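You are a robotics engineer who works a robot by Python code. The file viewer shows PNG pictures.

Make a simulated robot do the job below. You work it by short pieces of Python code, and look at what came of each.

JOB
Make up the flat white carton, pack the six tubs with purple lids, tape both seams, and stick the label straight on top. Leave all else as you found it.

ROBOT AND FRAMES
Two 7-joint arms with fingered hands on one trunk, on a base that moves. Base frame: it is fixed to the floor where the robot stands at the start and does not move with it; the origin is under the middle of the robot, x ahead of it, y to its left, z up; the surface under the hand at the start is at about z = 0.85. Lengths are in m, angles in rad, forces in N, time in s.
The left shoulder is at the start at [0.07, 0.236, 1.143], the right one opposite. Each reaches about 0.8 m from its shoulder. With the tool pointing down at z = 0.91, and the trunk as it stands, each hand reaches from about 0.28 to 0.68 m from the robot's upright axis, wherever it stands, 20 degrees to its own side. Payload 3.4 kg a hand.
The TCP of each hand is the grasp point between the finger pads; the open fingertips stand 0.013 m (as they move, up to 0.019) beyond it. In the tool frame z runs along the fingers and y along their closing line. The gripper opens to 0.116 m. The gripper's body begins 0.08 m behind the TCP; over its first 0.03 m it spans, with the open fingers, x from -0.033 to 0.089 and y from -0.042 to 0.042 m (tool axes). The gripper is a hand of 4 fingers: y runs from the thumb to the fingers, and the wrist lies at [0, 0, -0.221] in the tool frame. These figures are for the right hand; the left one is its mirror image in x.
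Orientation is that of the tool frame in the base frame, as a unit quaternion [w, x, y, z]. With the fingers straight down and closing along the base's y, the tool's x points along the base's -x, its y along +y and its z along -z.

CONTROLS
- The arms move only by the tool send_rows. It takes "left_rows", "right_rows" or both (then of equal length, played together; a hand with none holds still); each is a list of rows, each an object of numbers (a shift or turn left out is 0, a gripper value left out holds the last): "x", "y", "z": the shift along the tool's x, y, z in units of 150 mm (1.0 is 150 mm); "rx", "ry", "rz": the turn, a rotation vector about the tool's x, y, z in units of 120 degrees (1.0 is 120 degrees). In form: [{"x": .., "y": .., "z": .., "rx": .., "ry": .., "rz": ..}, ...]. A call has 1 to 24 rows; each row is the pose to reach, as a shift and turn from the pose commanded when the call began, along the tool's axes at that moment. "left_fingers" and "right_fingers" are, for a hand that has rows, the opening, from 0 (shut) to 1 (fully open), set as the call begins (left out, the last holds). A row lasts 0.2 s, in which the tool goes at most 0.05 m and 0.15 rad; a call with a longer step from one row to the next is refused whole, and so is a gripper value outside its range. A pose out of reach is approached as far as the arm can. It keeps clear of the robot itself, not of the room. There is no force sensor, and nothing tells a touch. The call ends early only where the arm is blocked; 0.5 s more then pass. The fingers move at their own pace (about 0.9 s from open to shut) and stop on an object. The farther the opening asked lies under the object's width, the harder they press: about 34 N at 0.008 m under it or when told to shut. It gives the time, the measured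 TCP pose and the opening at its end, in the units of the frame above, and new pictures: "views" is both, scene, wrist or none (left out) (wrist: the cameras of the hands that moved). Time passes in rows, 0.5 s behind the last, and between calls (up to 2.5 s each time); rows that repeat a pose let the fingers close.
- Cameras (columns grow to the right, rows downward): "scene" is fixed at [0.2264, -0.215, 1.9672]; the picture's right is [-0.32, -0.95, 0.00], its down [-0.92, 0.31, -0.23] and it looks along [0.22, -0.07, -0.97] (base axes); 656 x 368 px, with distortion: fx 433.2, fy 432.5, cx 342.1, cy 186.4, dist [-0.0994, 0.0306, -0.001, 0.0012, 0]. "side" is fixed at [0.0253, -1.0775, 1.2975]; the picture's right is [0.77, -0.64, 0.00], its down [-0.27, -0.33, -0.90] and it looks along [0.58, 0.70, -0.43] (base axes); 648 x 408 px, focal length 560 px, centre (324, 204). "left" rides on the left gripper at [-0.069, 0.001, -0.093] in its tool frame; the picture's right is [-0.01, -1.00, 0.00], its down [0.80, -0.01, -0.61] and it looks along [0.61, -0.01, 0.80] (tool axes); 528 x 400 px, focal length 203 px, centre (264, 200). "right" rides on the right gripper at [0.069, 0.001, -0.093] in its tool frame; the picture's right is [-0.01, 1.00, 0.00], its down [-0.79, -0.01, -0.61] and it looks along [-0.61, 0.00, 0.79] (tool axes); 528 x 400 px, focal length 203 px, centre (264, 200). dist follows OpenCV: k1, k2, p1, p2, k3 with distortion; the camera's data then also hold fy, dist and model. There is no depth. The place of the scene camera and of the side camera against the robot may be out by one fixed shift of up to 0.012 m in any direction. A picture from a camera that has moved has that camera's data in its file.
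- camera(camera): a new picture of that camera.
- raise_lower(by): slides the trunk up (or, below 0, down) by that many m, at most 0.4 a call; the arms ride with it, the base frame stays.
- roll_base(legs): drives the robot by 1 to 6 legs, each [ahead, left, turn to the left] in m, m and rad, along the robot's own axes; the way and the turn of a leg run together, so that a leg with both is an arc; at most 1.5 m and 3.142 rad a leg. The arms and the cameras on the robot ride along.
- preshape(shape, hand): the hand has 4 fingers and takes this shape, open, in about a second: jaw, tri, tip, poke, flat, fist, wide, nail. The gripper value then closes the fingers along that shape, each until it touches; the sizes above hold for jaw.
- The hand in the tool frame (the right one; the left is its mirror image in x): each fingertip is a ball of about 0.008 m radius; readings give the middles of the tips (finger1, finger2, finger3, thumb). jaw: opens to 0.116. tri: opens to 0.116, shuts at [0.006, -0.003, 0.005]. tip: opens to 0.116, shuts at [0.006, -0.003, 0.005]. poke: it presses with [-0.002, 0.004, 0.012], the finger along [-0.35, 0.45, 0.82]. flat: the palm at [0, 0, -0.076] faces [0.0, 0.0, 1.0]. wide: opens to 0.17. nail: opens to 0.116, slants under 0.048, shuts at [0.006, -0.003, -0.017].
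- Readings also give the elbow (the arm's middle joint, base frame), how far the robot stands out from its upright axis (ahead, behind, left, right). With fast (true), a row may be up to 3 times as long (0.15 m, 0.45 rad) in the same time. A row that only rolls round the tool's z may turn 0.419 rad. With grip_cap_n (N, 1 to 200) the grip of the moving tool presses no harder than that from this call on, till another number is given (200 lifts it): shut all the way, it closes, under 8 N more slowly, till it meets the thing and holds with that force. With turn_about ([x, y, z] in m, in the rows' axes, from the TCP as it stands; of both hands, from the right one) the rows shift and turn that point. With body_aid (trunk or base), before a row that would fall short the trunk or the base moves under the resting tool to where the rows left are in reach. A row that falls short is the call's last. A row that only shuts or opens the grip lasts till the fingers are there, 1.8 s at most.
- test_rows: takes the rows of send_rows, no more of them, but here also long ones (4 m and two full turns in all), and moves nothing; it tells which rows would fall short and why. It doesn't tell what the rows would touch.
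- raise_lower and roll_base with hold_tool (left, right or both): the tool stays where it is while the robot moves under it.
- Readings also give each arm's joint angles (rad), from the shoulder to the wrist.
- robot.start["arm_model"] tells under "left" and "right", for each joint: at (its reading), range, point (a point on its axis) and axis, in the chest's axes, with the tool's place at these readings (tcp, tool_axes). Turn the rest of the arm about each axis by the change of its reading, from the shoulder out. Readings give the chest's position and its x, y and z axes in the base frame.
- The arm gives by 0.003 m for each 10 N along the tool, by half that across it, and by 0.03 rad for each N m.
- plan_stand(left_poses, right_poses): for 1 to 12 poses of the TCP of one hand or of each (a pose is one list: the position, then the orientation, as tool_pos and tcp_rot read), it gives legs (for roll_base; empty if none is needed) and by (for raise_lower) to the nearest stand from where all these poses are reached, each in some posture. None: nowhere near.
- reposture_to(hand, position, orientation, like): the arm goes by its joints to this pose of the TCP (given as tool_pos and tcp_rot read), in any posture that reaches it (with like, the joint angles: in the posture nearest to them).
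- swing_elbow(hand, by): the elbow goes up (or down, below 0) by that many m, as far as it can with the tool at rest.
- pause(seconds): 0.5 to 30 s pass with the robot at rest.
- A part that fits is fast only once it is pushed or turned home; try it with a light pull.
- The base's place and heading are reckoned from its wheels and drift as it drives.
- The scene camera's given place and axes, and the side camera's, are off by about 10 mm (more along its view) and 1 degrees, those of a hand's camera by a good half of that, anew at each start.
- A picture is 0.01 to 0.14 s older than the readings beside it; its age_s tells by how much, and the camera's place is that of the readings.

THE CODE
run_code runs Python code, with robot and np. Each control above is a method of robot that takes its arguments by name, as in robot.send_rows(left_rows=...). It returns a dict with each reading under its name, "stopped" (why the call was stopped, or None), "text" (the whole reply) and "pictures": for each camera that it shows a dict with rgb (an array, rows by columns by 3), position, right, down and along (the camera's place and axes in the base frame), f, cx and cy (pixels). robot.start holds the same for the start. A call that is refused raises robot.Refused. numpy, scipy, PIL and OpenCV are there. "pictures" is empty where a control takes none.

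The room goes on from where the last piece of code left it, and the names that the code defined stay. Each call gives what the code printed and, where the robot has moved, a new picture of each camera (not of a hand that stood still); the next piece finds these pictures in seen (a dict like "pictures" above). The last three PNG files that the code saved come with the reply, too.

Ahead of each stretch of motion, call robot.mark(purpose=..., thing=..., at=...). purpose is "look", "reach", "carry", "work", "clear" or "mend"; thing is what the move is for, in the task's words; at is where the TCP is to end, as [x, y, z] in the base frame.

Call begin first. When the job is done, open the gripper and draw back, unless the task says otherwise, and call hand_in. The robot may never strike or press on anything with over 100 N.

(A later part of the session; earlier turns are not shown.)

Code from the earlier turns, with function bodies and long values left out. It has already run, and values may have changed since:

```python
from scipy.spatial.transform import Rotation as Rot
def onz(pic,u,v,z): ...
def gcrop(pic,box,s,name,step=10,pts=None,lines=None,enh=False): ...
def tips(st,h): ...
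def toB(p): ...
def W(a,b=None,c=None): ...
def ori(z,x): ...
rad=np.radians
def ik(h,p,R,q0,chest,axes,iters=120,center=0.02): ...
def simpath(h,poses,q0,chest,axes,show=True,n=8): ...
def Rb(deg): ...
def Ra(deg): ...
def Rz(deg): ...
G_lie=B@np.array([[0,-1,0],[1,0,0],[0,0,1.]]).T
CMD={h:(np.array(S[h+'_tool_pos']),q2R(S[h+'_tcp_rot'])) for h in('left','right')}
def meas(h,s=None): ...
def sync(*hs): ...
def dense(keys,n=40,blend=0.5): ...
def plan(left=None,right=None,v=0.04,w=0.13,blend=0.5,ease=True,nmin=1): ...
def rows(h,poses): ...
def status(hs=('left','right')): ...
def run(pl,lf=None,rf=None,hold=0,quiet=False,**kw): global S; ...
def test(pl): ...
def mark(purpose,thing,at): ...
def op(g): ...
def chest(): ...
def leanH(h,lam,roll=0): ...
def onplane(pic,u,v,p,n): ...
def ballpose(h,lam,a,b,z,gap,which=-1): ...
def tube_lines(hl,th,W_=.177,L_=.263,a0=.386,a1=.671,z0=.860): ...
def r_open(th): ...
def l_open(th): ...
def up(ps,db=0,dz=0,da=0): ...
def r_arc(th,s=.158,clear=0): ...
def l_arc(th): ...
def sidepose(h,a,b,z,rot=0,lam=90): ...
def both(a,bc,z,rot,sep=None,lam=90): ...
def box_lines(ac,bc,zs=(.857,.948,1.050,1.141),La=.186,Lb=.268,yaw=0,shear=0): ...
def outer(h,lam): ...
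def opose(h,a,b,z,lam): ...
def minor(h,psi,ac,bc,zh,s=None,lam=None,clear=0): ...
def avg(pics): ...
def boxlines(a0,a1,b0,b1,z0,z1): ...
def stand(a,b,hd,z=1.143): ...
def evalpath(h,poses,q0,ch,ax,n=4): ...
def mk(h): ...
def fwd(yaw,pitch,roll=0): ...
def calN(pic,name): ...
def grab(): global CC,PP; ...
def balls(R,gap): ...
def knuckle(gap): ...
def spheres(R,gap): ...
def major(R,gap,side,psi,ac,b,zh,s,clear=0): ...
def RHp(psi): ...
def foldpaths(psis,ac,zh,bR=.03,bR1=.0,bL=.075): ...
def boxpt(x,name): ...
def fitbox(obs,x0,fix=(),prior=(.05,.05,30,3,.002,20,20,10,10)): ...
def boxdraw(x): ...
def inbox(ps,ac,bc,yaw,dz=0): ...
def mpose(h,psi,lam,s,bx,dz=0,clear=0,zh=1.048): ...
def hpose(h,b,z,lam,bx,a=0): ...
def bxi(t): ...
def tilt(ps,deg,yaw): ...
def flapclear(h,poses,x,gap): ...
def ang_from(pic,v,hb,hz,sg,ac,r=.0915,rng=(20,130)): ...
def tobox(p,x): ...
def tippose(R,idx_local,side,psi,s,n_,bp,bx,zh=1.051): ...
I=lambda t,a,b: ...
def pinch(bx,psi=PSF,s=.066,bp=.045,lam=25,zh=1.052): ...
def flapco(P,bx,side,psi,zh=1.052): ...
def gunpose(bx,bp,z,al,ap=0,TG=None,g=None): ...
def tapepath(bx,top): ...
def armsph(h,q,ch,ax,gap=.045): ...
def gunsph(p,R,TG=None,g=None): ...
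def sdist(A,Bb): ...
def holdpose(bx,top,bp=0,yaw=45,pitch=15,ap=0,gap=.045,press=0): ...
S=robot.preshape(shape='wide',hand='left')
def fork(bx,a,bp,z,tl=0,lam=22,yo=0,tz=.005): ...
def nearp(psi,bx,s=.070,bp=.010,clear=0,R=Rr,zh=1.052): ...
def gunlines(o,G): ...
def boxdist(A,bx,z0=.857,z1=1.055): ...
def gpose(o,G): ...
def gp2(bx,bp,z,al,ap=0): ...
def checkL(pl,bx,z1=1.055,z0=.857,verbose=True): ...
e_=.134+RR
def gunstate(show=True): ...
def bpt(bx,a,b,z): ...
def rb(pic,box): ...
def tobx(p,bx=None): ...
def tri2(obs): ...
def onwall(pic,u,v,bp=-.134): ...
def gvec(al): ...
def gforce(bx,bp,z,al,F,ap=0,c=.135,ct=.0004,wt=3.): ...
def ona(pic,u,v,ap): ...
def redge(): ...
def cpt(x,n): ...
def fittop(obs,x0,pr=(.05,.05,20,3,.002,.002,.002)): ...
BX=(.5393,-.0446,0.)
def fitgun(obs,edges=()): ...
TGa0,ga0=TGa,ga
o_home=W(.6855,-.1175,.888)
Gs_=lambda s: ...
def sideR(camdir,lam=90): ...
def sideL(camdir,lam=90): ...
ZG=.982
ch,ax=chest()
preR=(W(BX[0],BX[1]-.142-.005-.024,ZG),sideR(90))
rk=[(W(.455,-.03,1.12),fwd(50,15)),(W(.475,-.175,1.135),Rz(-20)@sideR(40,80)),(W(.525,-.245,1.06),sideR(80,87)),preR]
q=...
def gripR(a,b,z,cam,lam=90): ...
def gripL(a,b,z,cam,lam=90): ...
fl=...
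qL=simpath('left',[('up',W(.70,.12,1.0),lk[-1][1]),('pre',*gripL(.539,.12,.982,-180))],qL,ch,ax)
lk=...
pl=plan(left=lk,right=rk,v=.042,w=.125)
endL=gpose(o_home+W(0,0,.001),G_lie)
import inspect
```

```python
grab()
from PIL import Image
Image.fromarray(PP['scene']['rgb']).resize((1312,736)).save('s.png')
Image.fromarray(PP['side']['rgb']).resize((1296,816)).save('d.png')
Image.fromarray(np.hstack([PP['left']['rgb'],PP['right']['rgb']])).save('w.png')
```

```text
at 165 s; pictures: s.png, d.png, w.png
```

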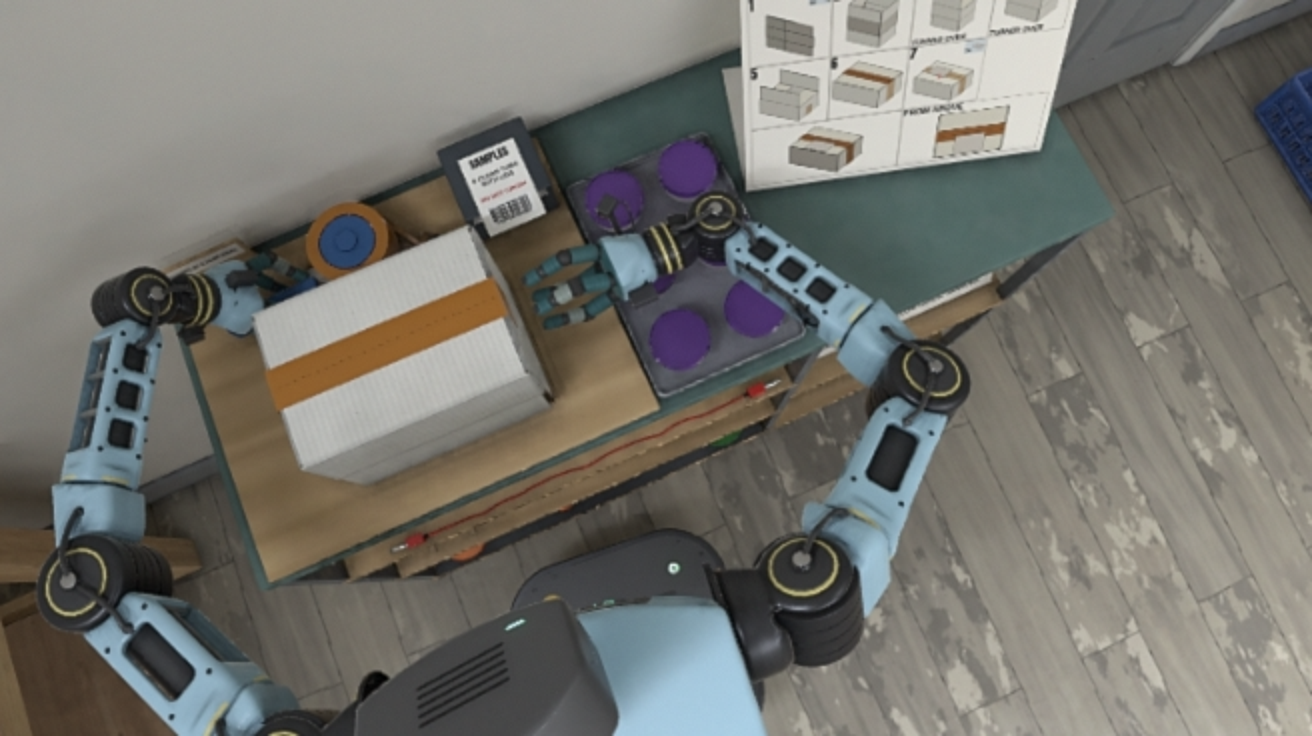

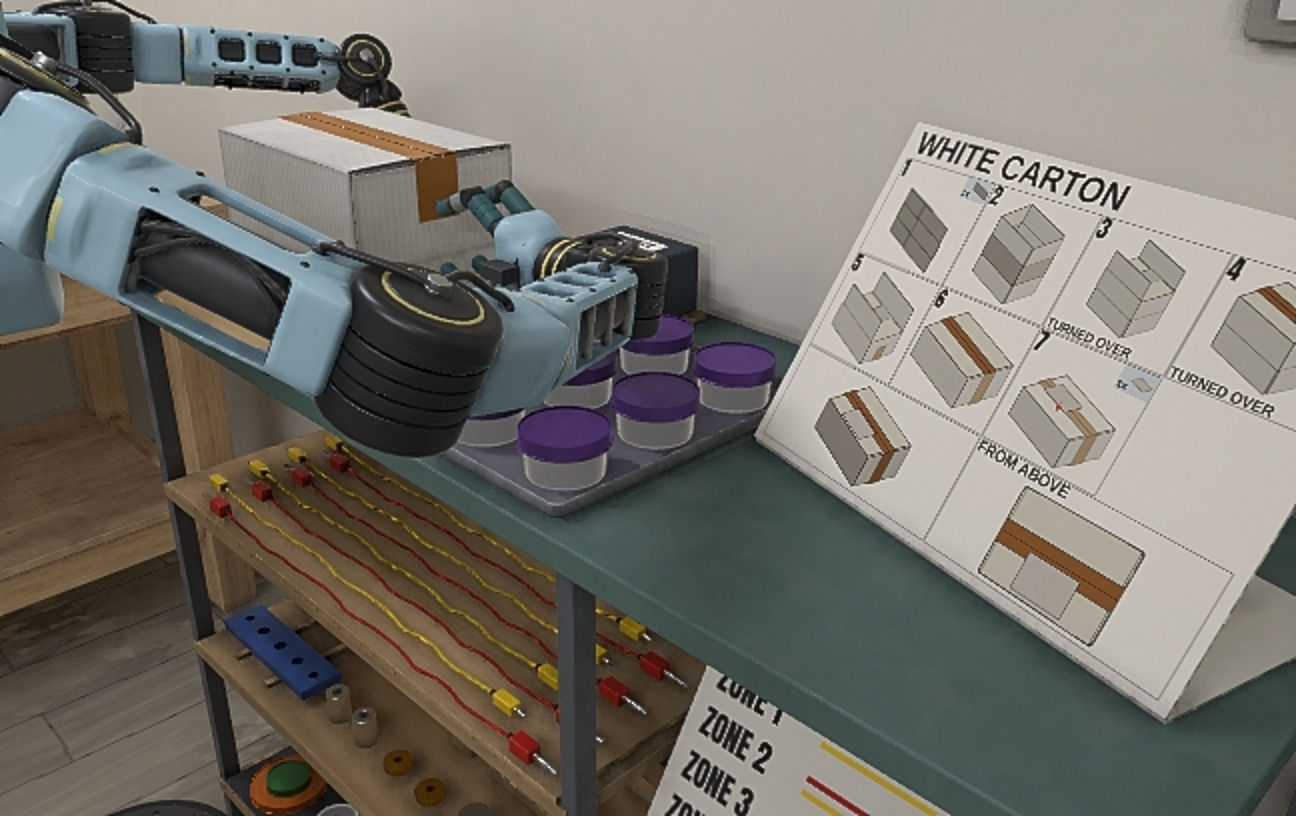

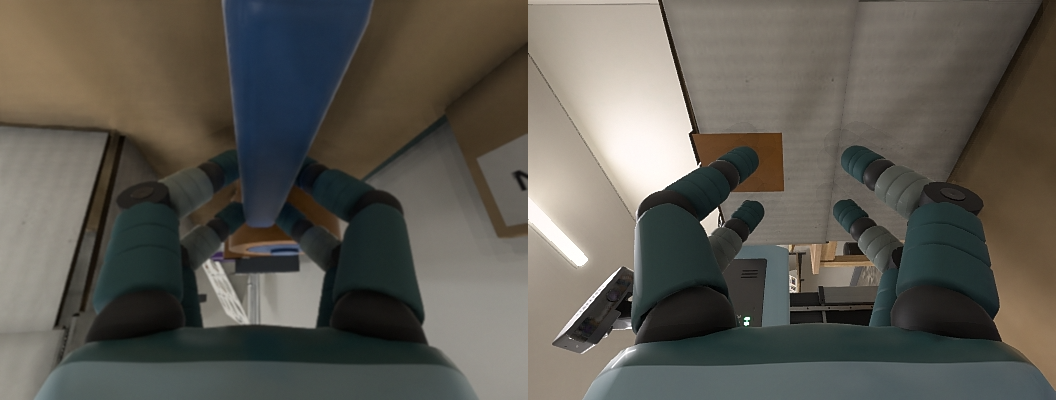

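```python
print(BX, np.round(S['left_fingertips'],4), np.round(S['right_fingertips'],4))
print('L tool axes in bench', np.round(np.array([toB(c) for c in CMD['left'][1].T]),2))
def rect(bx,z,ha=.0915,hb=.134): return [W(bx[0],bx[1],0)+Rz(bx[2])@W(sa*ha,sb*hb,z) for sa,sb in((-1,-1),(1,-1),(1,1),(-1,1),(-1,-1))]
gcrop(CC['scene'],(110,90,300,260),5,'s.png',lines=[rect(BX,1.053),rect(BX,.857)])
gcrop(CC['side'],(90,30,330,170),4,'d.png',lines=[rect(BX,1.053),rect(BX,.952)])
pL0=CMD['left']
keysL=[(pL0[0]+W(0,.018,.04),pL0[1]),(W(.685,.135,.975),sideL(-180,72)),(W(.61,.145,.985),sideL(-180,85)),gripL(.539,.118,.982,-180)]
pl=plan(left=keysL,right=[gripR(.539,-.045-.160,.982,90)])
ch,ax=chest(); q=np.array(S['left_joint angles'])
for i,(p,R) in enumerate(pl['left']):
    q,e,el=ik('left',p,R,q,ch,ax,iters=40,center=.005); A=armsph('left',q,ch,ax,.045)
    print(i,np.round(toB(p),3),f'e{e:.3f}',np.round(q,2),boxdist(A,BX),'zmin',round(min(o[2]-r for o,r in zip(*A)),3),'amax',round(max(toB(o)[0]+r for o,r in zip(*A)),3))
r=test(pl)
```

```text
(0.5393, -0.0446, 0.0) [[-0.0192  0.0149  0.0029]
 [ 0.019   0.0167  0.0033]
 [ 0.0197 -0.0134  0.0034]
 [-0.0183 -0.0158  0.0018]] [[ 0.0185  0.0315  0.0037]
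 [-0.0195  0.0308  0.0046]
 [-0.0196 -0.0302  0.0048]
 [ 0.019  -0.0295  0.0049]]
L tool axes in bench [[ 0.09 -0.85  0.52]
 [-0.99 -0.13 -0.04]
 [ 0.1  -0.51 -0.85]]
0 [0.712 0.086 0.909] e0.000 [ 1.45  0.77 -1.53  1.06 -1.14  1.21  0.39] (0.016, 22) zmin 0.885 amax 0.771
1 [0.709 0.099 0.932] e0.000 [ 1.45  0.81 -1.48  1.04 -1.07  1.26  0.33] (0.016, 22) zmin 0.908 amax 0.768
2 [0.704 0.106 0.941] e0.000 [ 1.41  0.84 -1.42  1.   -0.96  1.3   0.22] (0.022, 21) zmin 0.916 amax 0.764
3 [0.7   0.113 0.949] e0.000 [ 1.36  0.85 -1.37  0.95 -0.86  1.34  0.12] (0.026, 20) zmin 0.923 amax 0.76
4 [0.696 0.119 0.957] e0.000 [ 1.32  0.85 -1.32  0.87 -0.76  1.41  0.03] (0.028, 18) zmin 0.93 amax 0.757
5 [0.691 0.126 0.964] e0.000 [ 1.28  0.83 -1.27  0.78 -0.67  1.48 -0.05] (0.029, 17) zmin 0.925 amax 0.753
6 [0.684 0.132 0.972] e0.000 [ 1.24  0.82 -1.23  0.71 -0.58  1.56 -0.11] (0.03, 17) zmin 0.919 amax 0.746
7 [0.662 0.138 0.978] e0.000 [ 1.14  0.9  -1.17  0.82 -0.47  1.56 -0.14] (0.031, 17) zmin 0.912 amax 0.725
8 [0.626 0.143 0.983] e0.000 [ 1.    1.05 -1.12  1.05 -0.33  1.5  -0.17] (0.038, 17) zmin 0.905 amax 0.689
9 [0.59  0.139 0.984] e0.000 [ 0.87  1.19 -1.09  1.26 -0.21  1.43 -0.24] (0.035, 17) zmin 0.898 amax 0.653
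10 [0.555 0.128 0.983] e0.000 [ 0.76  1.3  -1.08  1.45 -0.11  1.35 -0.32] (0.025, 17) zmin 0.893 amax 0.618
11 [0.539 0.123 0.982] e0.000 [ 0.72  1.35 -1.08  1.53 -0.07  1.33 -0.37] (0.021, 17) zmin 0.89 amax 0.602
12 rows: every row is in reach
left fingertips at the last pose, as now bent (base frame): [[0.511, 0.17, 0.964], [0.509, 0.169, 1.002], [0.539, 0.172, 1.002], [0.541, 0.173, 0.965]]
right fingertips at the last pose, as now bent (base frame): [[0.577, -0.152, 0.953], [0.539, -0.155, 0.954], [0.539, -0.155, 1.015], [0.577, -0.151, 1.014]]
at 165 s; pictures: scene, side, s.png, d.png
```

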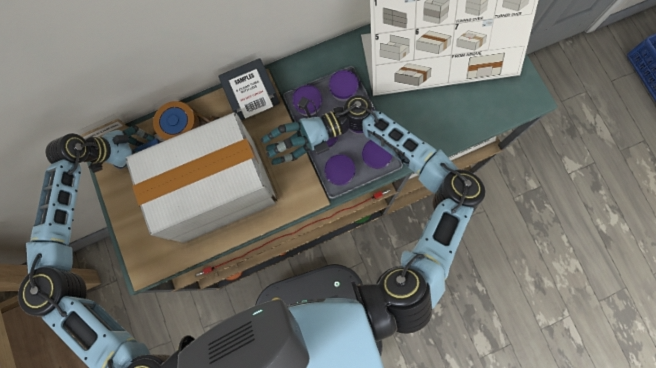

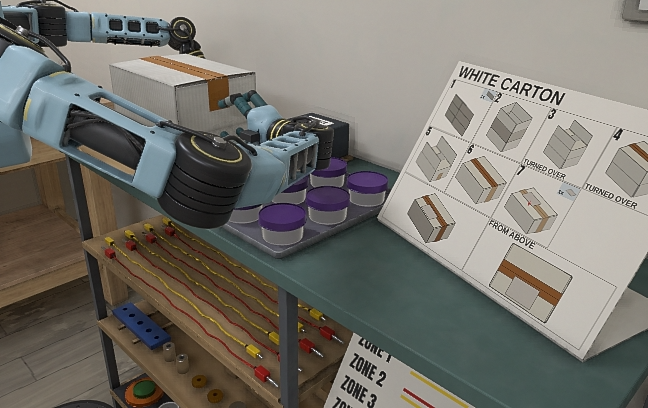

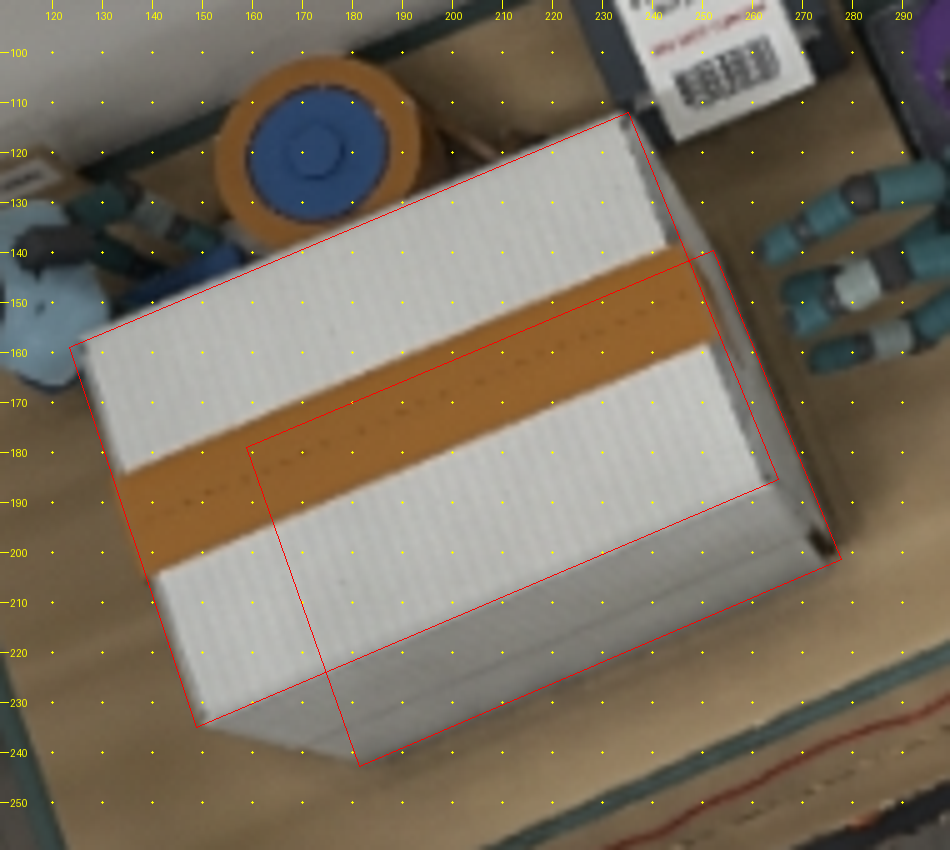

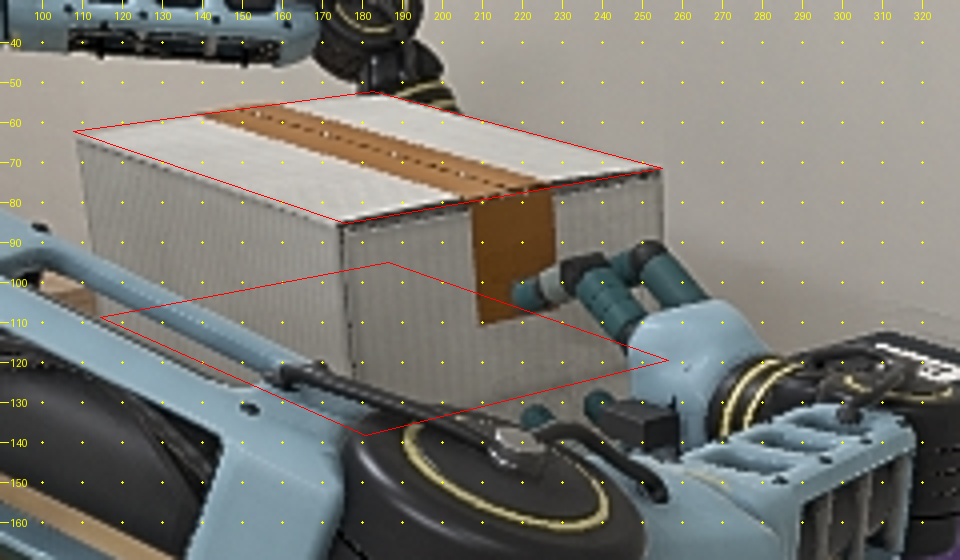

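```python
mark('clear','tape gun',W(.685,.135,.975))
run({'left':[CMD['left']]*2},lf=.27,quiet=True)
mark('reach','carton',gripL(.539,.110,.982,-180)[0])
keysL=[(pL0[0]+W(0,.018,.04),pL0[1]),(W(.685,.135,.975),sideL(-180,72)),(W(.61,.145,.985),sideL(-180,85)),gripL(.539,.112,.982,-180)]
pl=plan(left=keysL,right=[gripR(.539,-.0446-.157,.982,90)])
run(pl,rf=op(.025))
print(np.round(S['left_fingertips'],4), np.round(S['right_fingertips'],4))
```

```text
12 rows
L B [0.5394 0.1168 0.9825] err mm [ 0.4 -0.2  0.5] rot [-0.002 -0.002 -0.006] open 0.045 q [ 0.76  1.36 -1.12  1.56 -0.06  1.3  -0.37] elb [0.26 0.39 1.09]
R B [ 0.5413 -0.2081  0.9859] err mm [ 2.3 -1.5  3.9] rot [-0.007  0.005  0.002] open 0.0252 q [ 0.92  0.9  -1.17  1.54 -0.32  1.09 -1.72] elb [ 0.26 -0.55  1.04]
t 170.7 stopped None chest [ 0.0783 -0.0919  1.1455]
[[-0.0191  0.0313  0.0039]
 [ 0.0187  0.0295  0.0053]
 [ 0.0191 -0.0311  0.0047]
 [-0.0196 -0.0309  0.0054]] [[ 0.0186  0.02    0.0038]
 [-0.019   0.0198  0.0046]
 [-0.0188 -0.0202  0.0049]
 [ 0.0189 -0.0218  0.0046]]
at 171 s; pictures: scene, right, left, side
```

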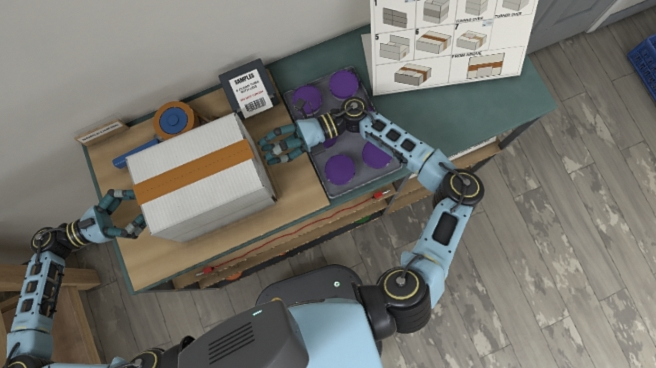

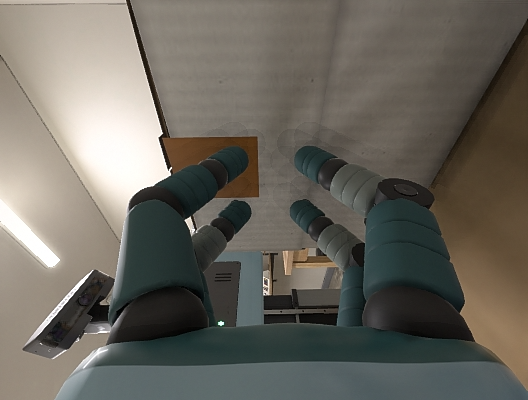

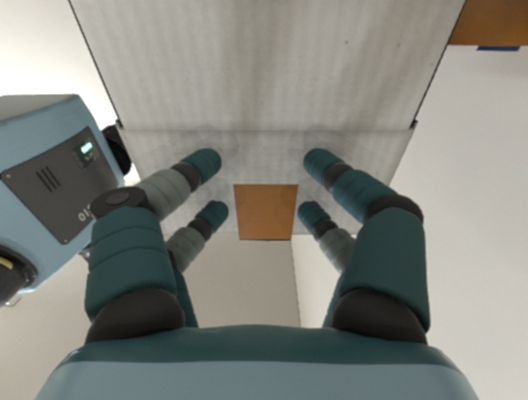

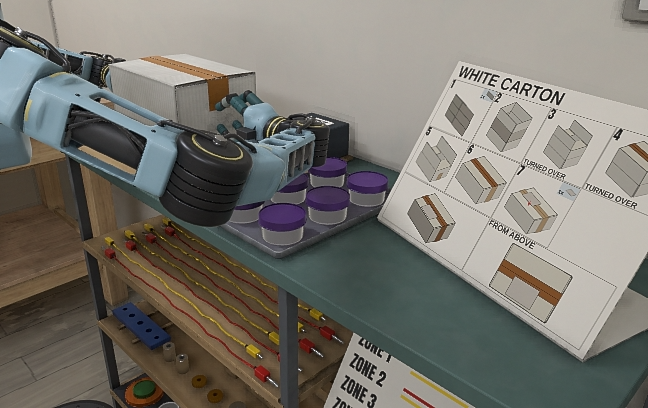

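```python
grab()
def onb(pic,u,v,b):
    p0=toB(pic['position']); p1=toB(onz(pic,u,v,p0[2]+.1)); d=p1-p0
    return p0+d*(b-p0[1])/d[1]
for u,v in((120,129),(414,129),(265,129),(234,184),(297,184),(240,240),(292,240)): print('L',u,v,np.round(onb(CC['left'],u,v,.0894),4))
for u,v in((345,20),(313,190),(258,137),(259,197),(165,137)): print('R',u,v,np.round(onb(CC['right'],u,v,-.1786),4))
bc=-.0446
path=[(.539,bc,.982,0),(.536,bc,1.042,22),(.53,bc,1.048,90),(.53,-.05,1.025,150),(.53,-.055,.965,180),(.53,-.055,.935,180)]
def leanR(a,b,z,t,lam,gap=.025):
    # right hand pivoted about its upper fingertip pair
    p,R=gripR(a,b,z,90+t); R2=sideR(90+t,lam)
    ob=balls(R,gap); iu=np.argsort(ob[:,2])[2:]
    return p+ob[iu].mean(0)-balls(R2,gap)[iu].mean(0),R2
kR=[gripR(a,b-.138,z,90+t) for a,b,z,t in path[:4]]+[leanR(.53,-.055-.138,.965,180,80),leanR(.53,-.055-.138,.934,180,72)]
kL=[gripL(a,b+.138,z,-180+t) for a,b,z,t in path]
sv=dict(CMD); CMD['left'],CMD['right']=kL[0],kR[0]
plF=plan(left=kL[1:],right=kR[1:],v=.03,w=.14); CMD.update(sv)
ch,ax=chest(); q=np.array(S['left_joint angles']); qr=np.array(S['right_joint angles'])
TUBS=[(a,b) for a in(.452,.558,.664) for b in(-.353,-.460)]
def tubdist(A,tubs,top=.896,r=.038):
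    P=np.array([toB(p) for p in A[0]]); best=(9,None)
    for a,b in tubs:
        d=np.hypot(np.maximum(np.hypot(P[:,0]-a,P[:,1]-b)-r,0),np.maximum(P[:,2]-top,0))-A[1]
        if d.min()<best[0]: best=(round(float(d.min()),3),int(d.argmin()))
    return best
for i in range(len(plF['left'])):
    q,e,el=ik('left',*plF['left'][i],q,ch,ax,iters=40,center=.005); A=armsph('left',q,ch,ax,.045)
    qr,er,el=ik('right',*plF['right'][i],qr,ch,ax,iters=40,center=.005); Ar=armsph('right',qr,ch,ax,.025)
    if i%2==0 or i>len(plF['left'])-4: print(i,np.round(toB(plF['left'][i][0]),3),f'e{e:.3f} {er:.3f}',np.round(q,2),np.round(qr,2),'zminL %.3f zminR %.3f'%(min(o[2]-r for o,r in zip(*A)),min(o[2]-r for o,r in zip(*Ar))),tubdist(Ar,TUBS))
```

```text
L 120 129 [0.4482 0.0894 0.9556]
L 414 129 [0.6311 0.0894 0.9543]
L 265 129 [0.5388 0.0894 0.955 ]
L 234 184 [0.516  0.0894 0.9959]
L 297 184 [0.5629 0.0894 0.9954]
L 240 240 [0.5164 0.0894 1.0578]
L 292 240 [0.5647 0.0894 1.0572]
R 345 20 [ 0.6188 -0.1786  0.9493]
R 313 190 [ 0.5216 -0.1786  0.9509]
R 258 137 [ 0.5632 -0.1786  0.9918]
R 259 197 [ 0.5158 -0.1786  0.9922]
R 165 137 [ 0.564  -0.1786  1.0504]
0 [0.538 0.098 0.995] e0.000 0.000 [ 0.78  1.36 -1.12  1.62 -0.06  1.24 -0.26] [ 0.94  0.88 -1.19  1.57 -0.32  1.03 -1.62] zminL 0.903 zminR 0.935 (0.04, 11)
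2 [0.536 0.098 1.034] e0.000 0.000 [ 0.85  1.42 -1.11  1.69 -0.04  1.23  0.1 ] [ 1.05  0.93 -1.22  1.65 -0.27  0.99 -1.29] zminL 0.946 zminR 0.972 (0.079, 11)
4 [0.535 0.098 1.043] e0.000 0.000 [ 0.88  1.44 -1.13  1.71 -0.04  1.22  0.39] [ 1.1   0.95 -1.27  1.66 -0.23  0.98 -1.02] zminL 0.965 zminR 0.981 (0.088, 11)
6 [0.533 0.098 1.045] e0.000 0.000 [ 0.89  1.44 -1.14  1.71 -0.03  1.22  0.66] [ 1.15  0.96 -1.33  1.67 -0.19  0.97 -0.77] zminL 0.980 zminR 0.968 (0.078, 15)
8 [0.532 0.098 1.046] e0.000 0.000 [ 0.91  1.45 -1.16  1.72 -0.03  1.22  0.93] [ 1.19  0.97 -1.38  1.68 -0.16  0.96 -0.52] zminL 0.980 zminR 0.960 (0.069, 15)
10 [0.531 0.098 1.047] e0.000 0.000 [ 0.92  1.46 -1.17  1.73 -0.02  1.22  1.2 ] [ 1.23  0.98 -1.44  1.69 -0.12  0.96 -0.27] zminL 0.982 zminR 0.955 (0.066, 15)
12 [0.53  0.098 1.044] e0.000 0.000 [ 0.93  1.46 -1.19  1.73 -0.02  1.21  1.47] [ 1.27  0.98 -1.49  1.69 -0.08  0.96 -0.03] zminL 0.979 zminR 0.953 (0.067, 15)
14 [0.53  0.096 1.039] e0.000 0.000 [ 0.93  1.45 -1.21  1.73 -0.02  1.21  1.72] [ 1.3   0.98 -1.54  1.68 -0.05  0.96  0.21] zminL 0.973 zminR 0.953 (0.069, 15)
16 [0.53  0.095 1.033] e0.000 0.000 [ 0.94  1.44 -1.23  1.72 -0.02  1.21  1.98] [ 1.32  0.98 -1.59  1.67 -0.02  0.97  0.44] zminL 0.970 zminR 0.958 (0.068, 15)
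18 [0.53  0.093 1.025] e0.000 0.000 [ 0.94  1.43 -1.26  1.71 -0.01  1.21  2.23] [ 1.35  0.98 -1.65  1.66  0.01  0.97  0.68] zminL 0.965 zminR 0.964 (0.071, 11)
20 [0.53  0.091 1.003] e0.000 0.000 [ 0.93  1.4  -1.3   1.68 -0.01  1.21  2.44] [ 1.39  0.98 -1.72  1.66 -0.    0.96  0.93] zminL 0.943 zminR 0.944 (0.062, 11)
22 [0.53  0.089 0.973] e0.000 0.000 [ 0.92  1.36 -1.35  1.63 -0.01  1.21  2.63] [ 1.43  0.96 -1.81  1.63 -0.05  0.94  1.18] zminL 0.913 zminR 0.921 (0.052, 11)
23 [0.53  0.088 0.948] e0.000 0.000 [ 0.89  1.31 -1.38  1.58 -0.    1.23  2.64] [ 1.47  0.94 -1.87  1.62 -0.12  0.92  1.29] zminL 0.888 zminR 0.903 (0.04, 14)
24 [0.53  0.088 0.935] e0.000 0.000 [ 0.88  1.29 -1.4   1.54 -0.    1.24  2.62] [ 1.49  0.93 -1.89  1.63 -0.18  0.89  1.32] zminL 0.875 zminR 0.893 (0.033, 14)
at 171 s; pictures: none, as the robot has not moved
```

```python
mark('reach','carton',kL[0][0])
gL=gripL(.539,bc+.137,.984,-180); gR=gripR(.539,bc-.136,.982,90)
run(plan(left=[gL],right=[gR],v=.012))
print(np.round(S['left_fingertips'],4), np.round(S['right_fingertips'],4))
print(np.round([toB(t) for t in tips(S,'left')],4),np.round([toB(t) for t in tips(S,'right')],4))
```

```text
3 rows
L B [0.5401 0.1019 0.9851] err mm [1.1 4.5 1.1] rot [ 0.001 -0.001 -0.001] open 0.0452 q [ 0.76  1.35 -1.12  1.6  -0.06  1.26 -0.36] elb [0.26 0.39 1.09]
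R B [ 0.5418 -0.1914  0.9858] err mm [ 2.8 -5.8  3.8] rot [-0.001  0.001 -0.001] open 0.0256 q [ 0.92  0.87 -1.17  1.55 -0.33  1.05 -1.71] elb [ 0.27 -0.54  1.03]
t 172.1 stopped None chest [ 0.0784 -0.0916  1.1455]
[[-0.0191  0.0313  0.0039]
 [ 0.0192  0.031   0.0038]
 [ 0.0191 -0.0311  0.0047]
 [-0.0196 -0.0309  0.0054]] [[ 0.0186  0.02    0.0038]
 [-0.0187  0.0212  0.0044]
 [-0.0188 -0.0195  0.0042]
 [ 0.0188 -0.0199  0.0039]]
[[0.5088 0.0981 0.966 ]
 [0.509  0.0981 1.0043]
 [0.5711 0.0972 1.0042]
 [0.571  0.0965 0.9655]] [[ 0.5604 -0.1877  0.9658]
 [ 0.5231 -0.187   0.9646]
 [ 0.5231 -0.1872  1.0053]
 [ 0.5607 -0.1875  1.0057]]
at 172 s; pictures: scene, right, left, side
```

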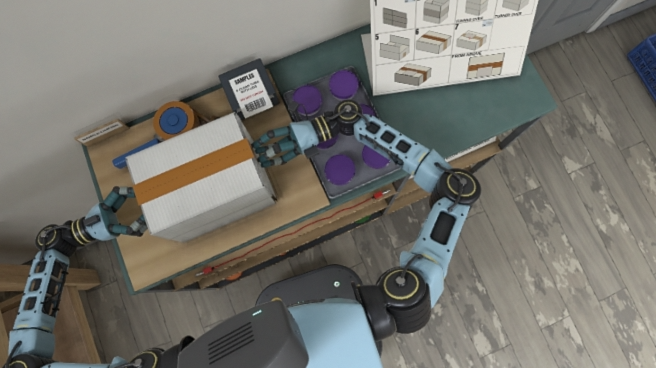

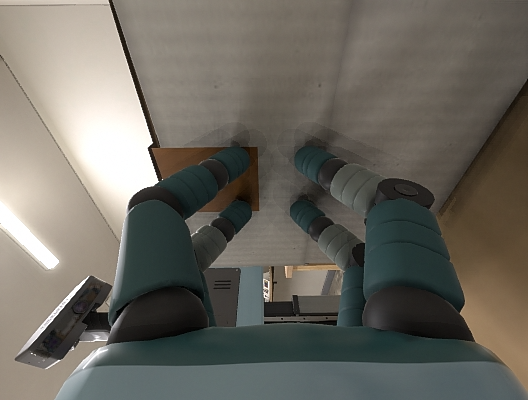

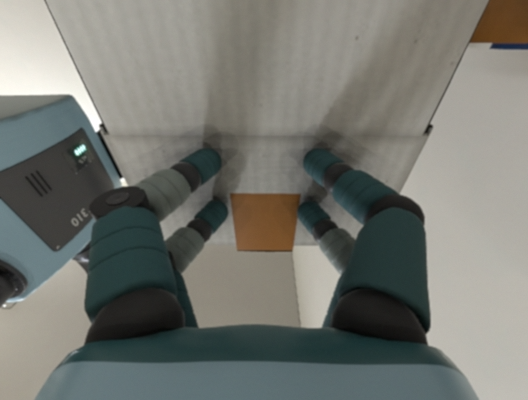

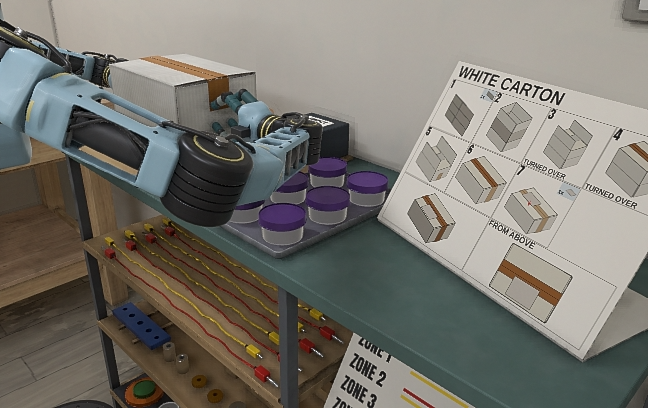

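```python
path=[(.536,bc,1.045,22),(.53,bc,1.05,90),(.53,-.05,1.027,150),(.53,-.055,.965,180),(.53,-.055,.938,180)]
kR=[gripR(a,b-.136,z-.001,90+t) for a,b,z,t in path[:3]]+[leanR(.53,-.055-.136,.964,180,82),leanR(.53,-.055-.136,.937,180,75)]
kL=[gripL(a,b+.137,z,-180+t) for a,b,z,t in path]
plF=plan(left=kL,right=kR,v=.03,w=.145)
mark('carry','carton',kL[-1][0])
run(plF)
print(np.round([toB(t) for t in tips(S,'left')],4),np.round([toB(t) for t in tips(S,'right')],4))
```

```text
24 rows
L B [0.53   0.0912 0.9386] err mm [-0.   4.2  0.6] rot [-0.004 -0.002  0.006] open 0.0462 q [ 0.9   1.31 -1.41  1.56  0.01  1.24  2.61] elb [0.27 0.38 1.09]
R B [ 0.5306 -0.2078  0.9411] err mm [ 0.6 -6.7  2.1] rot [-0.001  0.001  0.001] open 0.0259 q [ 1.53  0.93 -1.96  1.61 -0.06  0.92  1.23] elb [ 0.28 -0.55  1.12]
t 177.6 stopped None chest [ 0.0784 -0.0915  1.1444]
[[0.5616 0.0865 0.958 ]
 [0.561  0.0859 0.9193]
 [0.4989 0.0863 0.9195]
 [0.4994 0.0867 0.9562]] [[ 0.512  -0.199   0.9595]
 [ 0.5506 -0.1988  0.9597]
 [ 0.5498 -0.2086  0.9189]
 [ 0.5121 -0.2101  0.9199]]
at 178 s; pictures: scene, right, left, side
```

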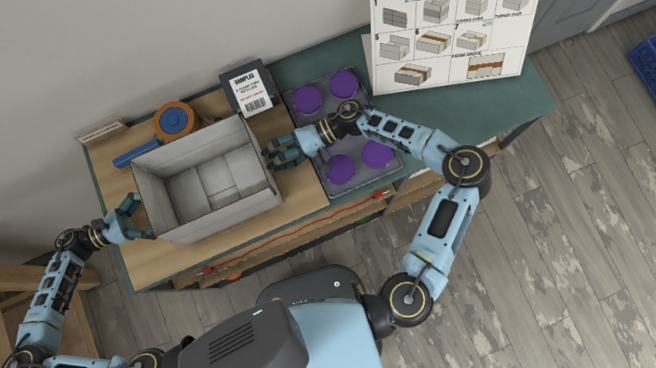

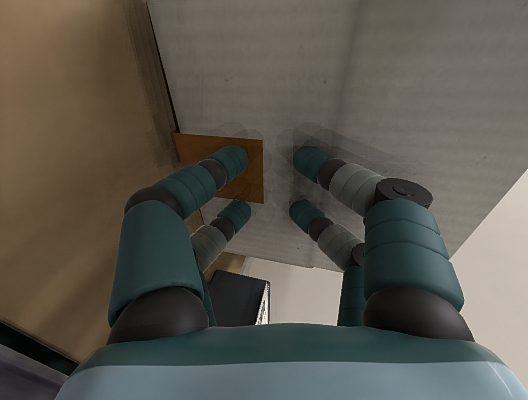

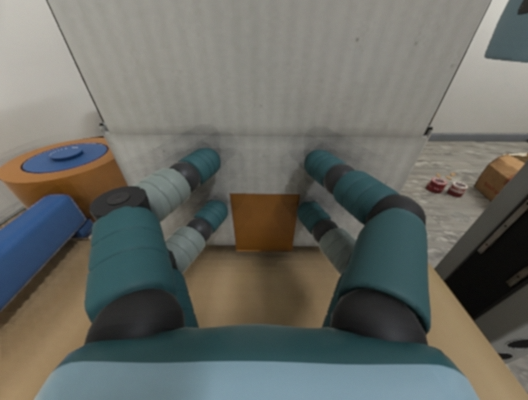

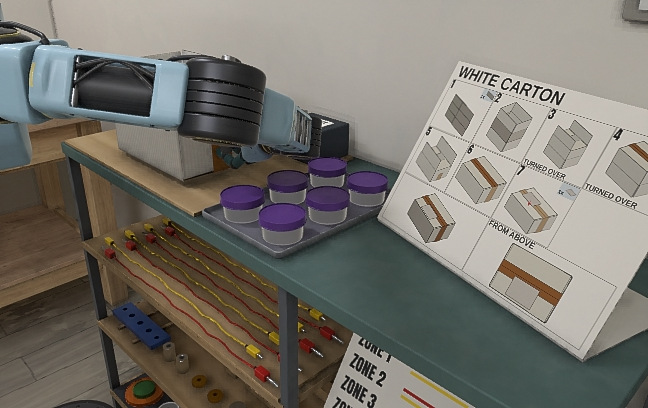

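```python
TGa,ga=TGa0.copy(),ga0.copy(); GOFF=0
ch,ax=chest()
for bx in [(.53,-.055,0),(.52,-.07,0)]:
    print(bx)
    top=.961
    P=[('start',*gp2(bx,-e_+.010,top-.045,108)),('mid',*gp2(bx,-e_+.01,top+.005,100)),('t0',*gp2(bx,-.106,top+.012,94)),('t1',*gp2(bx,-.02,top+.012,80)),('t2',*gp2(bx,.06,top+.012,56)),('t3',*gp2(bx,.115,top+.012,38)),('lw',*gp2(bx,e_,top-.045,28)),('cut',*gp2(bx,e_,top-.045,66))]
    q=simpath('left',[('pre',*gp2(bx,0,1.1,70))],[1.42,0.76,-1.53,1.06,-1.13,1.17,0.39],ch,ax,n=20)
    q=simpath('left',P,q,ch,ax)
def vR(lean=0,roll=0,side=0):
    "right hand down; lean>0: pointing away from robot; roll 0: camera toward the robot; side>0: pointing to +b"
    return Ra(side)@Rb(-lean)@ori((0,0,-1),(-1,0,0))@Rot.from_rotvec([0,0,rad(roll)]).as_matrix()
print(np.round([toB(c) for c in vR(15,0,10).T],2))
for bx in [(.53,-.055,0),(.52,-.07,0)]:
    print(bx)
    q=simpath('right',[('over',W(.558,-.353,1.0),vR(12)),('pick',W(.558,-.353,.886),vR(12)),('far',W(.664,-.353,.886),vR(12)),('far2',W(.664,-.46,.886),vR(12)),('farup',W(.62,-.35,1.09),vR(12)),('in',bpt(bx,.04,-.03,1.10),vR(12)),('put',bpt(bx,.045,.058,.898),vR(12))],S['right_joint angles'],ch,ax,n=12)
    q=simpath('right',[('up',bpt(bx,0,-.1,1.1),vR(0,-90)),('over',W(.452,-.353,1.0),vR(0,-180)),('pick',W(.452,-.353,.886),vR(0,-180)),('pick2',W(.452,-.46,.886),vR(0,-180)),('pick3',W(.558,-.46,.886),vR(0,-180)),('up',W(.48,-.35,1.09),vR(0,-180)),('in',bpt(bx,-.04,-.03,1.10),vR(0,-180)),('put',bpt(bx,-.045,.058,.898),vR(0,-180))],q,ch,ax,n=12)
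```

```text
(0.53, -0.055, 0)
l pre        err 0.000 worst 0.000 q [ 2.33  0.84 -1.37  2.15 -1.74  1.58  0.06] elb [0.33 0.31 1.29]
l start      err 0.000 worst 0.000 q [ 2.11 -0.4  -1.76  1.37 -1.98  1.74  0.05] elb [ 0.36 -0.02  1.26]
l mid        err 0.000 worst 0.000 q [ 2.32 -0.23 -1.74  1.52 -1.81  1.63  0.12] elb [0.35 0.03 1.32]
l t0         err 0.000 worst 0.000 q [ 2.39 -0.01 -1.74  1.78 -1.79  1.57  0.24] elb [0.35 0.09 1.34]
l t1         err 0.000 worst 0.000 q [ 2.38  0.61 -1.72  2.31 -1.91  1.5   0.36] elb [0.35 0.25 1.32]
l t2         err 0.032 worst 0.032 q [ 1.42  1.55 -0.85  2.51 -1.87  1.12 -0.04] elb [0.22 0.41 1.16]
l t3         err 0.005 worst 0.033 q [ 1.53  2.2  -1.36  2.51 -1.36  0.41 -0.64] elb [0.05 0.39 1.16]
l lw         err 0.000 worst 0.002 q [ 1.8   2.31 -1.92  2.35 -0.88  0.38 -1.39] elb [0.03 0.37 1.1 ]
l cut        err 0.039 worst 0.039 q [ 0.83  2.01 -0.53  2.51 -1.81  0.67 -0.25] elb [0.13 0.39 1.23]
(0.52, -0.07, 0)
l pre        err 0.000 worst 0.000 q [ 2.36  0.79 -1.37  2.15 -1.72  1.59  0.11] elb [0.33 0.3  1.3 ]
l start      err 0.012 worst 0.012 q [ 1.79 -0.4  -1.53  1.35 -2.38  1.98 -0.1 ] elb [ 0.38 -0.02  1.23]
l mid        err 0.000 worst 0.004 q [ 2.29 -0.29 -1.69  1.46 -1.84  1.68  0.11] elb [0.35 0.01 1.31]
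l t0         err 0.000 worst 0.000 q [ 2.39 -0.07 -1.72  1.73 -1.78  1.59  0.25] elb [0.35 0.07 1.34]
l t1         err 0.000 worst 0.000 q [ 2.4   0.54 -1.71  2.3  -1.89  1.51  0.41] elb [0.35 0.24 1.32]
l t2         err 0.039 worst 0.039 q [ 1.54  1.46 -0.93  2.51 -1.88  1.22  0.01] elb [0.25 0.4  1.16]
l t3         err 0.019 worst 0.042 q [ 1.64  2.17 -1.41  2.51 -1.38  0.48 -0.63] elb [0.06 0.39 1.14]
l lw         err 0.000 worst 0.016 q [ 1.73  2.33 -1.9   2.42 -0.86  0.32 -1.4 ] elb [0.02 0.37 1.11]
l cut        err 0.050 worst 0.050 q [ 0.72  1.99 -0.38  2.51 -1.78  0.71 -0.21] elb [0.14 0.39 1.24]
[[-0.97  0.04 -0.25]
 [-0.    0.98  0.17]
 [ 0.26  0.17 -0.95]]
(0.53, -0.055, 0)
r over       err 0.000 worst 0.000 q [ 2.02  0.91 -1.9   1.84 -1.45  1.39  2.37] elb [ 0.28 -0.55  1.22]
r pick       err 0.000 worst 0.000 q [ 1.61  0.94 -1.75  1.86 -1.75  1.29  2.43] elb [ 0.29 -0.55  1.15]
r far        err 0.000 worst 0.000 q [ 1.51  0.62 -1.61  1.28 -1.71  1.31  2.16] elb [ 0.35 -0.49  1.13]
r far2       err 0.000 worst 0.000 q [ 1.49  0.77 -1.57  1.17 -1.67  1.3   1.89] elb [ 0.32 -0.52  1.13]
r farup      err 0.000 worst 0.000 q [ 1.92  0.68 -1.57  1.39 -1.46  1.66  2.2 ] elb [ 0.32 -0.5   1.22]
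r in         err 0.000 worst 0.000 q [ 2.11  0.04 -1.72  1.24 -1.21  1.54  2.65] elb [ 0.36 -0.34  1.28]
r put        err 0.000 worst 0.000 q [ 1.72 -0.27 -1.88  1.04 -1.47  1.27  2.79] elb [ 0.39 -0.26  1.17]
r up         err 0.000 worst 0.000 q [ 2.03  0.27 -1.61  1.4  -1.14  1.72  1.06] elb [ 0.36 -0.4   1.26]
r over       err 0.000 worst 0.000 q [ 1.93  1.08 -1.72  2.1  -1.34  1.64 -0.66] elb [ 0.24 -0.58  1.19]
r pick       err 0.000 worst 0.000 q [ 1.62  1.1  -1.75  2.12 -1.62  1.44 -0.64] elb [ 0.25 -0.58  1.15]
r pick2      err 0.000 worst 0.000 q [ 1.5   1.35 -1.61  2.03 -1.63  1.48 -0.99] elb [ 0.18 -0.6   1.14]
r pick3      err 0.000 worst 0.000 q [ 1.49  1.   -1.58  1.54 -1.61  1.5  -1.13] elb [ 0.27 -0.56  1.13]
r up         err 0.000 worst 0.000 q [ 2.02  0.94 -1.59  1.84 -1.21  1.83 -0.71] elb [ 0.27 -0.55  1.22]
r in         err 0.000 worst 0.000 q [ 2.14  0.1  -1.68  1.4  -1.01  1.63 -0.38] elb [ 0.35 -0.36  1.29]
r put        err 0.000 worst 0.000 q [ 1.74 -0.19 -1.83  1.29 -1.33  1.34 -0.23] elb [ 0.39 -0.28  1.18]
(0.52, -0.07, 0)
r over       err 0.000 worst 0.000 q [ 2.02  0.91 -1.9   1.84 -1.45  1.39  2.37] elb [ 0.28 -0.55  1.22]
r pick       err 0.000 worst 0.000 q [ 1.61  0.94 -1.75  1.86 -1.75  1.29  2.43] elb [ 0.29 -0.55  1.15]
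r far        err 0.000 worst 0.000 q [ 1.51  0.62 -1.61  1.28 -1.71  1.31  2.16] elb [ 0.35 -0.49  1.13]
r far2       err 0.000 worst 0.000 q [ 1.49  0.77 -1.57  1.17 -1.67  1.3   1.89] elb [ 0.32 -0.52  1.13]
r farup      err 0.000 worst 0.000 q [ 1.92  0.68 -1.57  1.39 -1.46  1.66  2.2 ] elb [ 0.32 -0.5   1.22]
r in         err 0.000 worst 0.000 q [ 2.13  0.11 -1.72  1.34 -1.2   1.53  2.68] elb [ 0.36 -0.36  1.29]
r put        err 0.000 worst 0.000 q [ 1.76 -0.2  -1.91  1.18 -1.45  1.24  2.84] elb [ 0.39 -0.28  1.19]
r up         err 0.000 worst 0.000 q [ 2.05  0.34 -1.62  1.48 -1.13  1.71  1.07] elb [ 0.35 -0.42  1.27]
r over       err 0.000 worst 0.000 q [ 1.93  1.08 -1.72  2.1  -1.34  1.64 -0.66] elb [ 0.24 -0.58  1.19]
r pick       err 0.000 worst 0.000 q [ 1.62  1.1  -1.75  2.12 -1.62  1.44 -0.64] elb [ 0.25 -0.58  1.15]
r pick2      err 0.000 worst 0.000 q [ 1.5   1.35 -1.61  2.03 -1.63  1.48 -0.99] elb [ 0.18 -0.6   1.14]
r pick3      err 0.000 worst 0.000 q [ 1.49  1.   -1.58  1.54 -1.61  1.5  -1.13] elb [ 0.27 -0.56  1.13]
r up         err 0.000 worst 0.000 q [ 2.02  0.94 -1.59  1.84 -1.21  1.83 -0.71] elb [ 0.27 -0.55  1.22]
r in         err 0.000 worst 0.000 q [ 2.15  0.17 -1.67  1.5  -1.    1.62 -0.36] elb [ 0.35 -0.37  1.29]
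r put        err 0.000 worst 0.000 q [ 1.76 -0.13 -1.84  1.4  -1.33  1.32 -0.19] elb [ 0.39 -0.3   1.19]
at 178 s; pictures: none, as the robot has not moved
```

```python
grab()
def circ(a,b,z,r,n=33): return [W(a+r*np.cos(t),b+r*np.sin(t),z) for t in np.linspace(0,2*np.pi,n)]
gcrop(CC['side'],(200,145,400,260),6,'d.png',lines=[circ(a,b,.896,.038) for a,b in TUBS]+[circ(.452,-.46,.880,.038),circ(.452,-.46,.853,.034)])
gcrop(CC['scene'],(275,55,415,205),6,'s.png',lines=[circ(a,b,.896,.038) for a,b in TUBS])
```

```text
at 178 s; pictures: d.png, s.png
```

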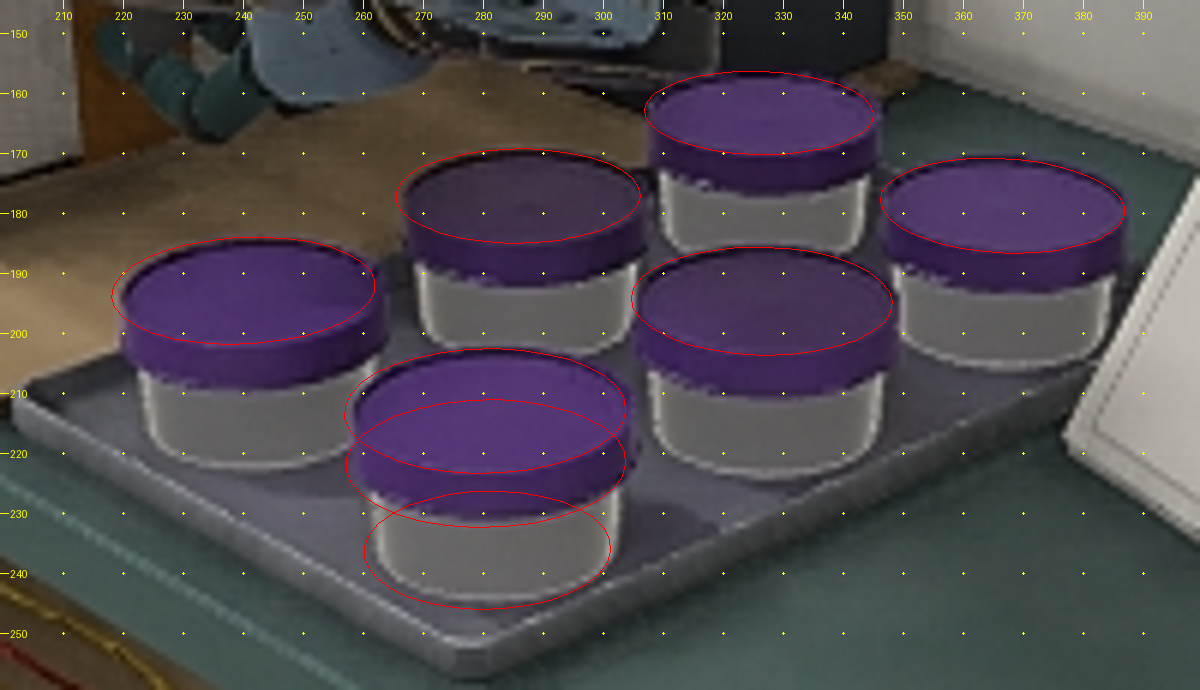

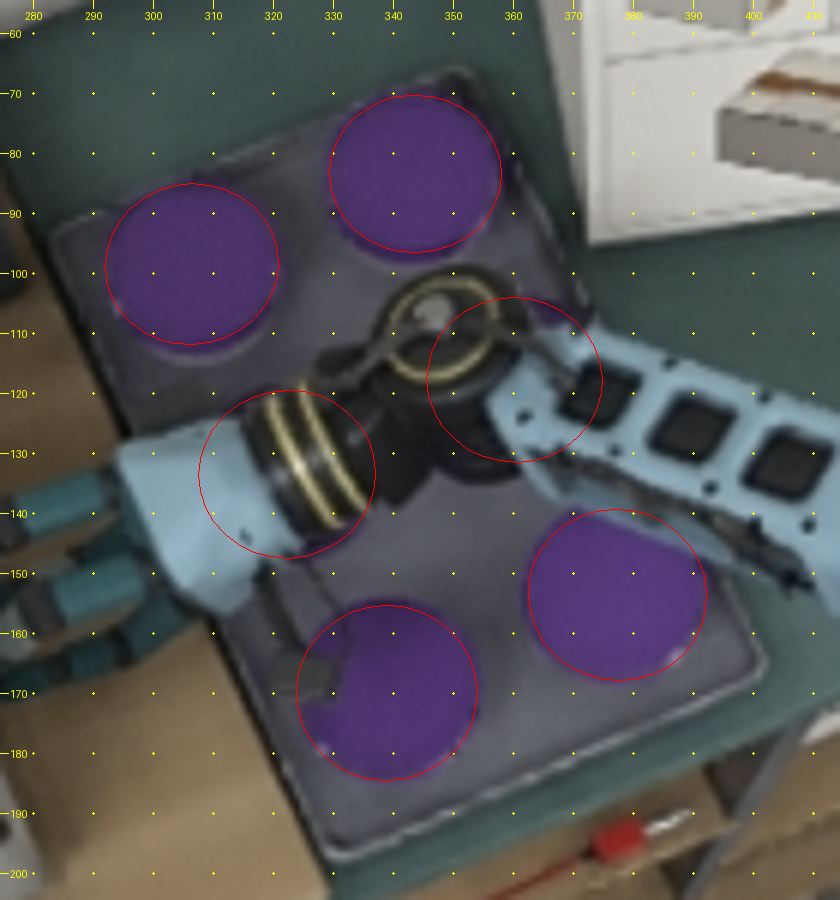

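```python
def ray(pic,u,v):
    o=toB(pic['position']); d=toB(onz(pic,u,v,0.5))-o; return o,d/np.linalg.norm(d)
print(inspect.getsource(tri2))
gcrop(CC['side'],(360,40,648,380),3,'d.png',step=20)
gcrop(CC['scene'],(340,0,560,120),5,'s.png',step=10)
for n,c,u,v in(('BL','side',377.5,218),('BR','side',583,360),('BL','scene',372.5,95),('BR','scene',520,75)): print(n,c,np.round(toB(onz(CC[c],u,v,.852)),3))
# top-left corner: side ray met with plane through scene camera and the card's left edge
o,d=ray(CC['side'],459.5,61); os_,d1=ray(CC['scene'],372.5,95); _,d2=ray(CC['scene'],369.5,0); n=np.cross(d1,d2)
print('TL',np.round(o+d*((os_-o)@n)/(d@n),3))
```

```text
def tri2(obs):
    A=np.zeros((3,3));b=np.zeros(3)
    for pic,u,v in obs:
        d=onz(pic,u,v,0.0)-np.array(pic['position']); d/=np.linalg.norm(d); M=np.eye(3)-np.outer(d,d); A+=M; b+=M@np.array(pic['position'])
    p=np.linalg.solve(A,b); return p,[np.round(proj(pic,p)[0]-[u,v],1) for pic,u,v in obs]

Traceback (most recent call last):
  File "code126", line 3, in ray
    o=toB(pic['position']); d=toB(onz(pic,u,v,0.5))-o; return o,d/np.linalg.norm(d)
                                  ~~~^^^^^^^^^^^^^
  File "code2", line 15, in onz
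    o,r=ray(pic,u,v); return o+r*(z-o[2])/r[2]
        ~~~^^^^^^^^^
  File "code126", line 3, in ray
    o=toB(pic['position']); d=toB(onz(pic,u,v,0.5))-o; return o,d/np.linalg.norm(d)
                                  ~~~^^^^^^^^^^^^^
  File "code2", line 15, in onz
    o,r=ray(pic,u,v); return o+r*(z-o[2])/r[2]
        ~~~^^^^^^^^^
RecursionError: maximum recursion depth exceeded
at 178 s; pictures: d.png, s.png
```

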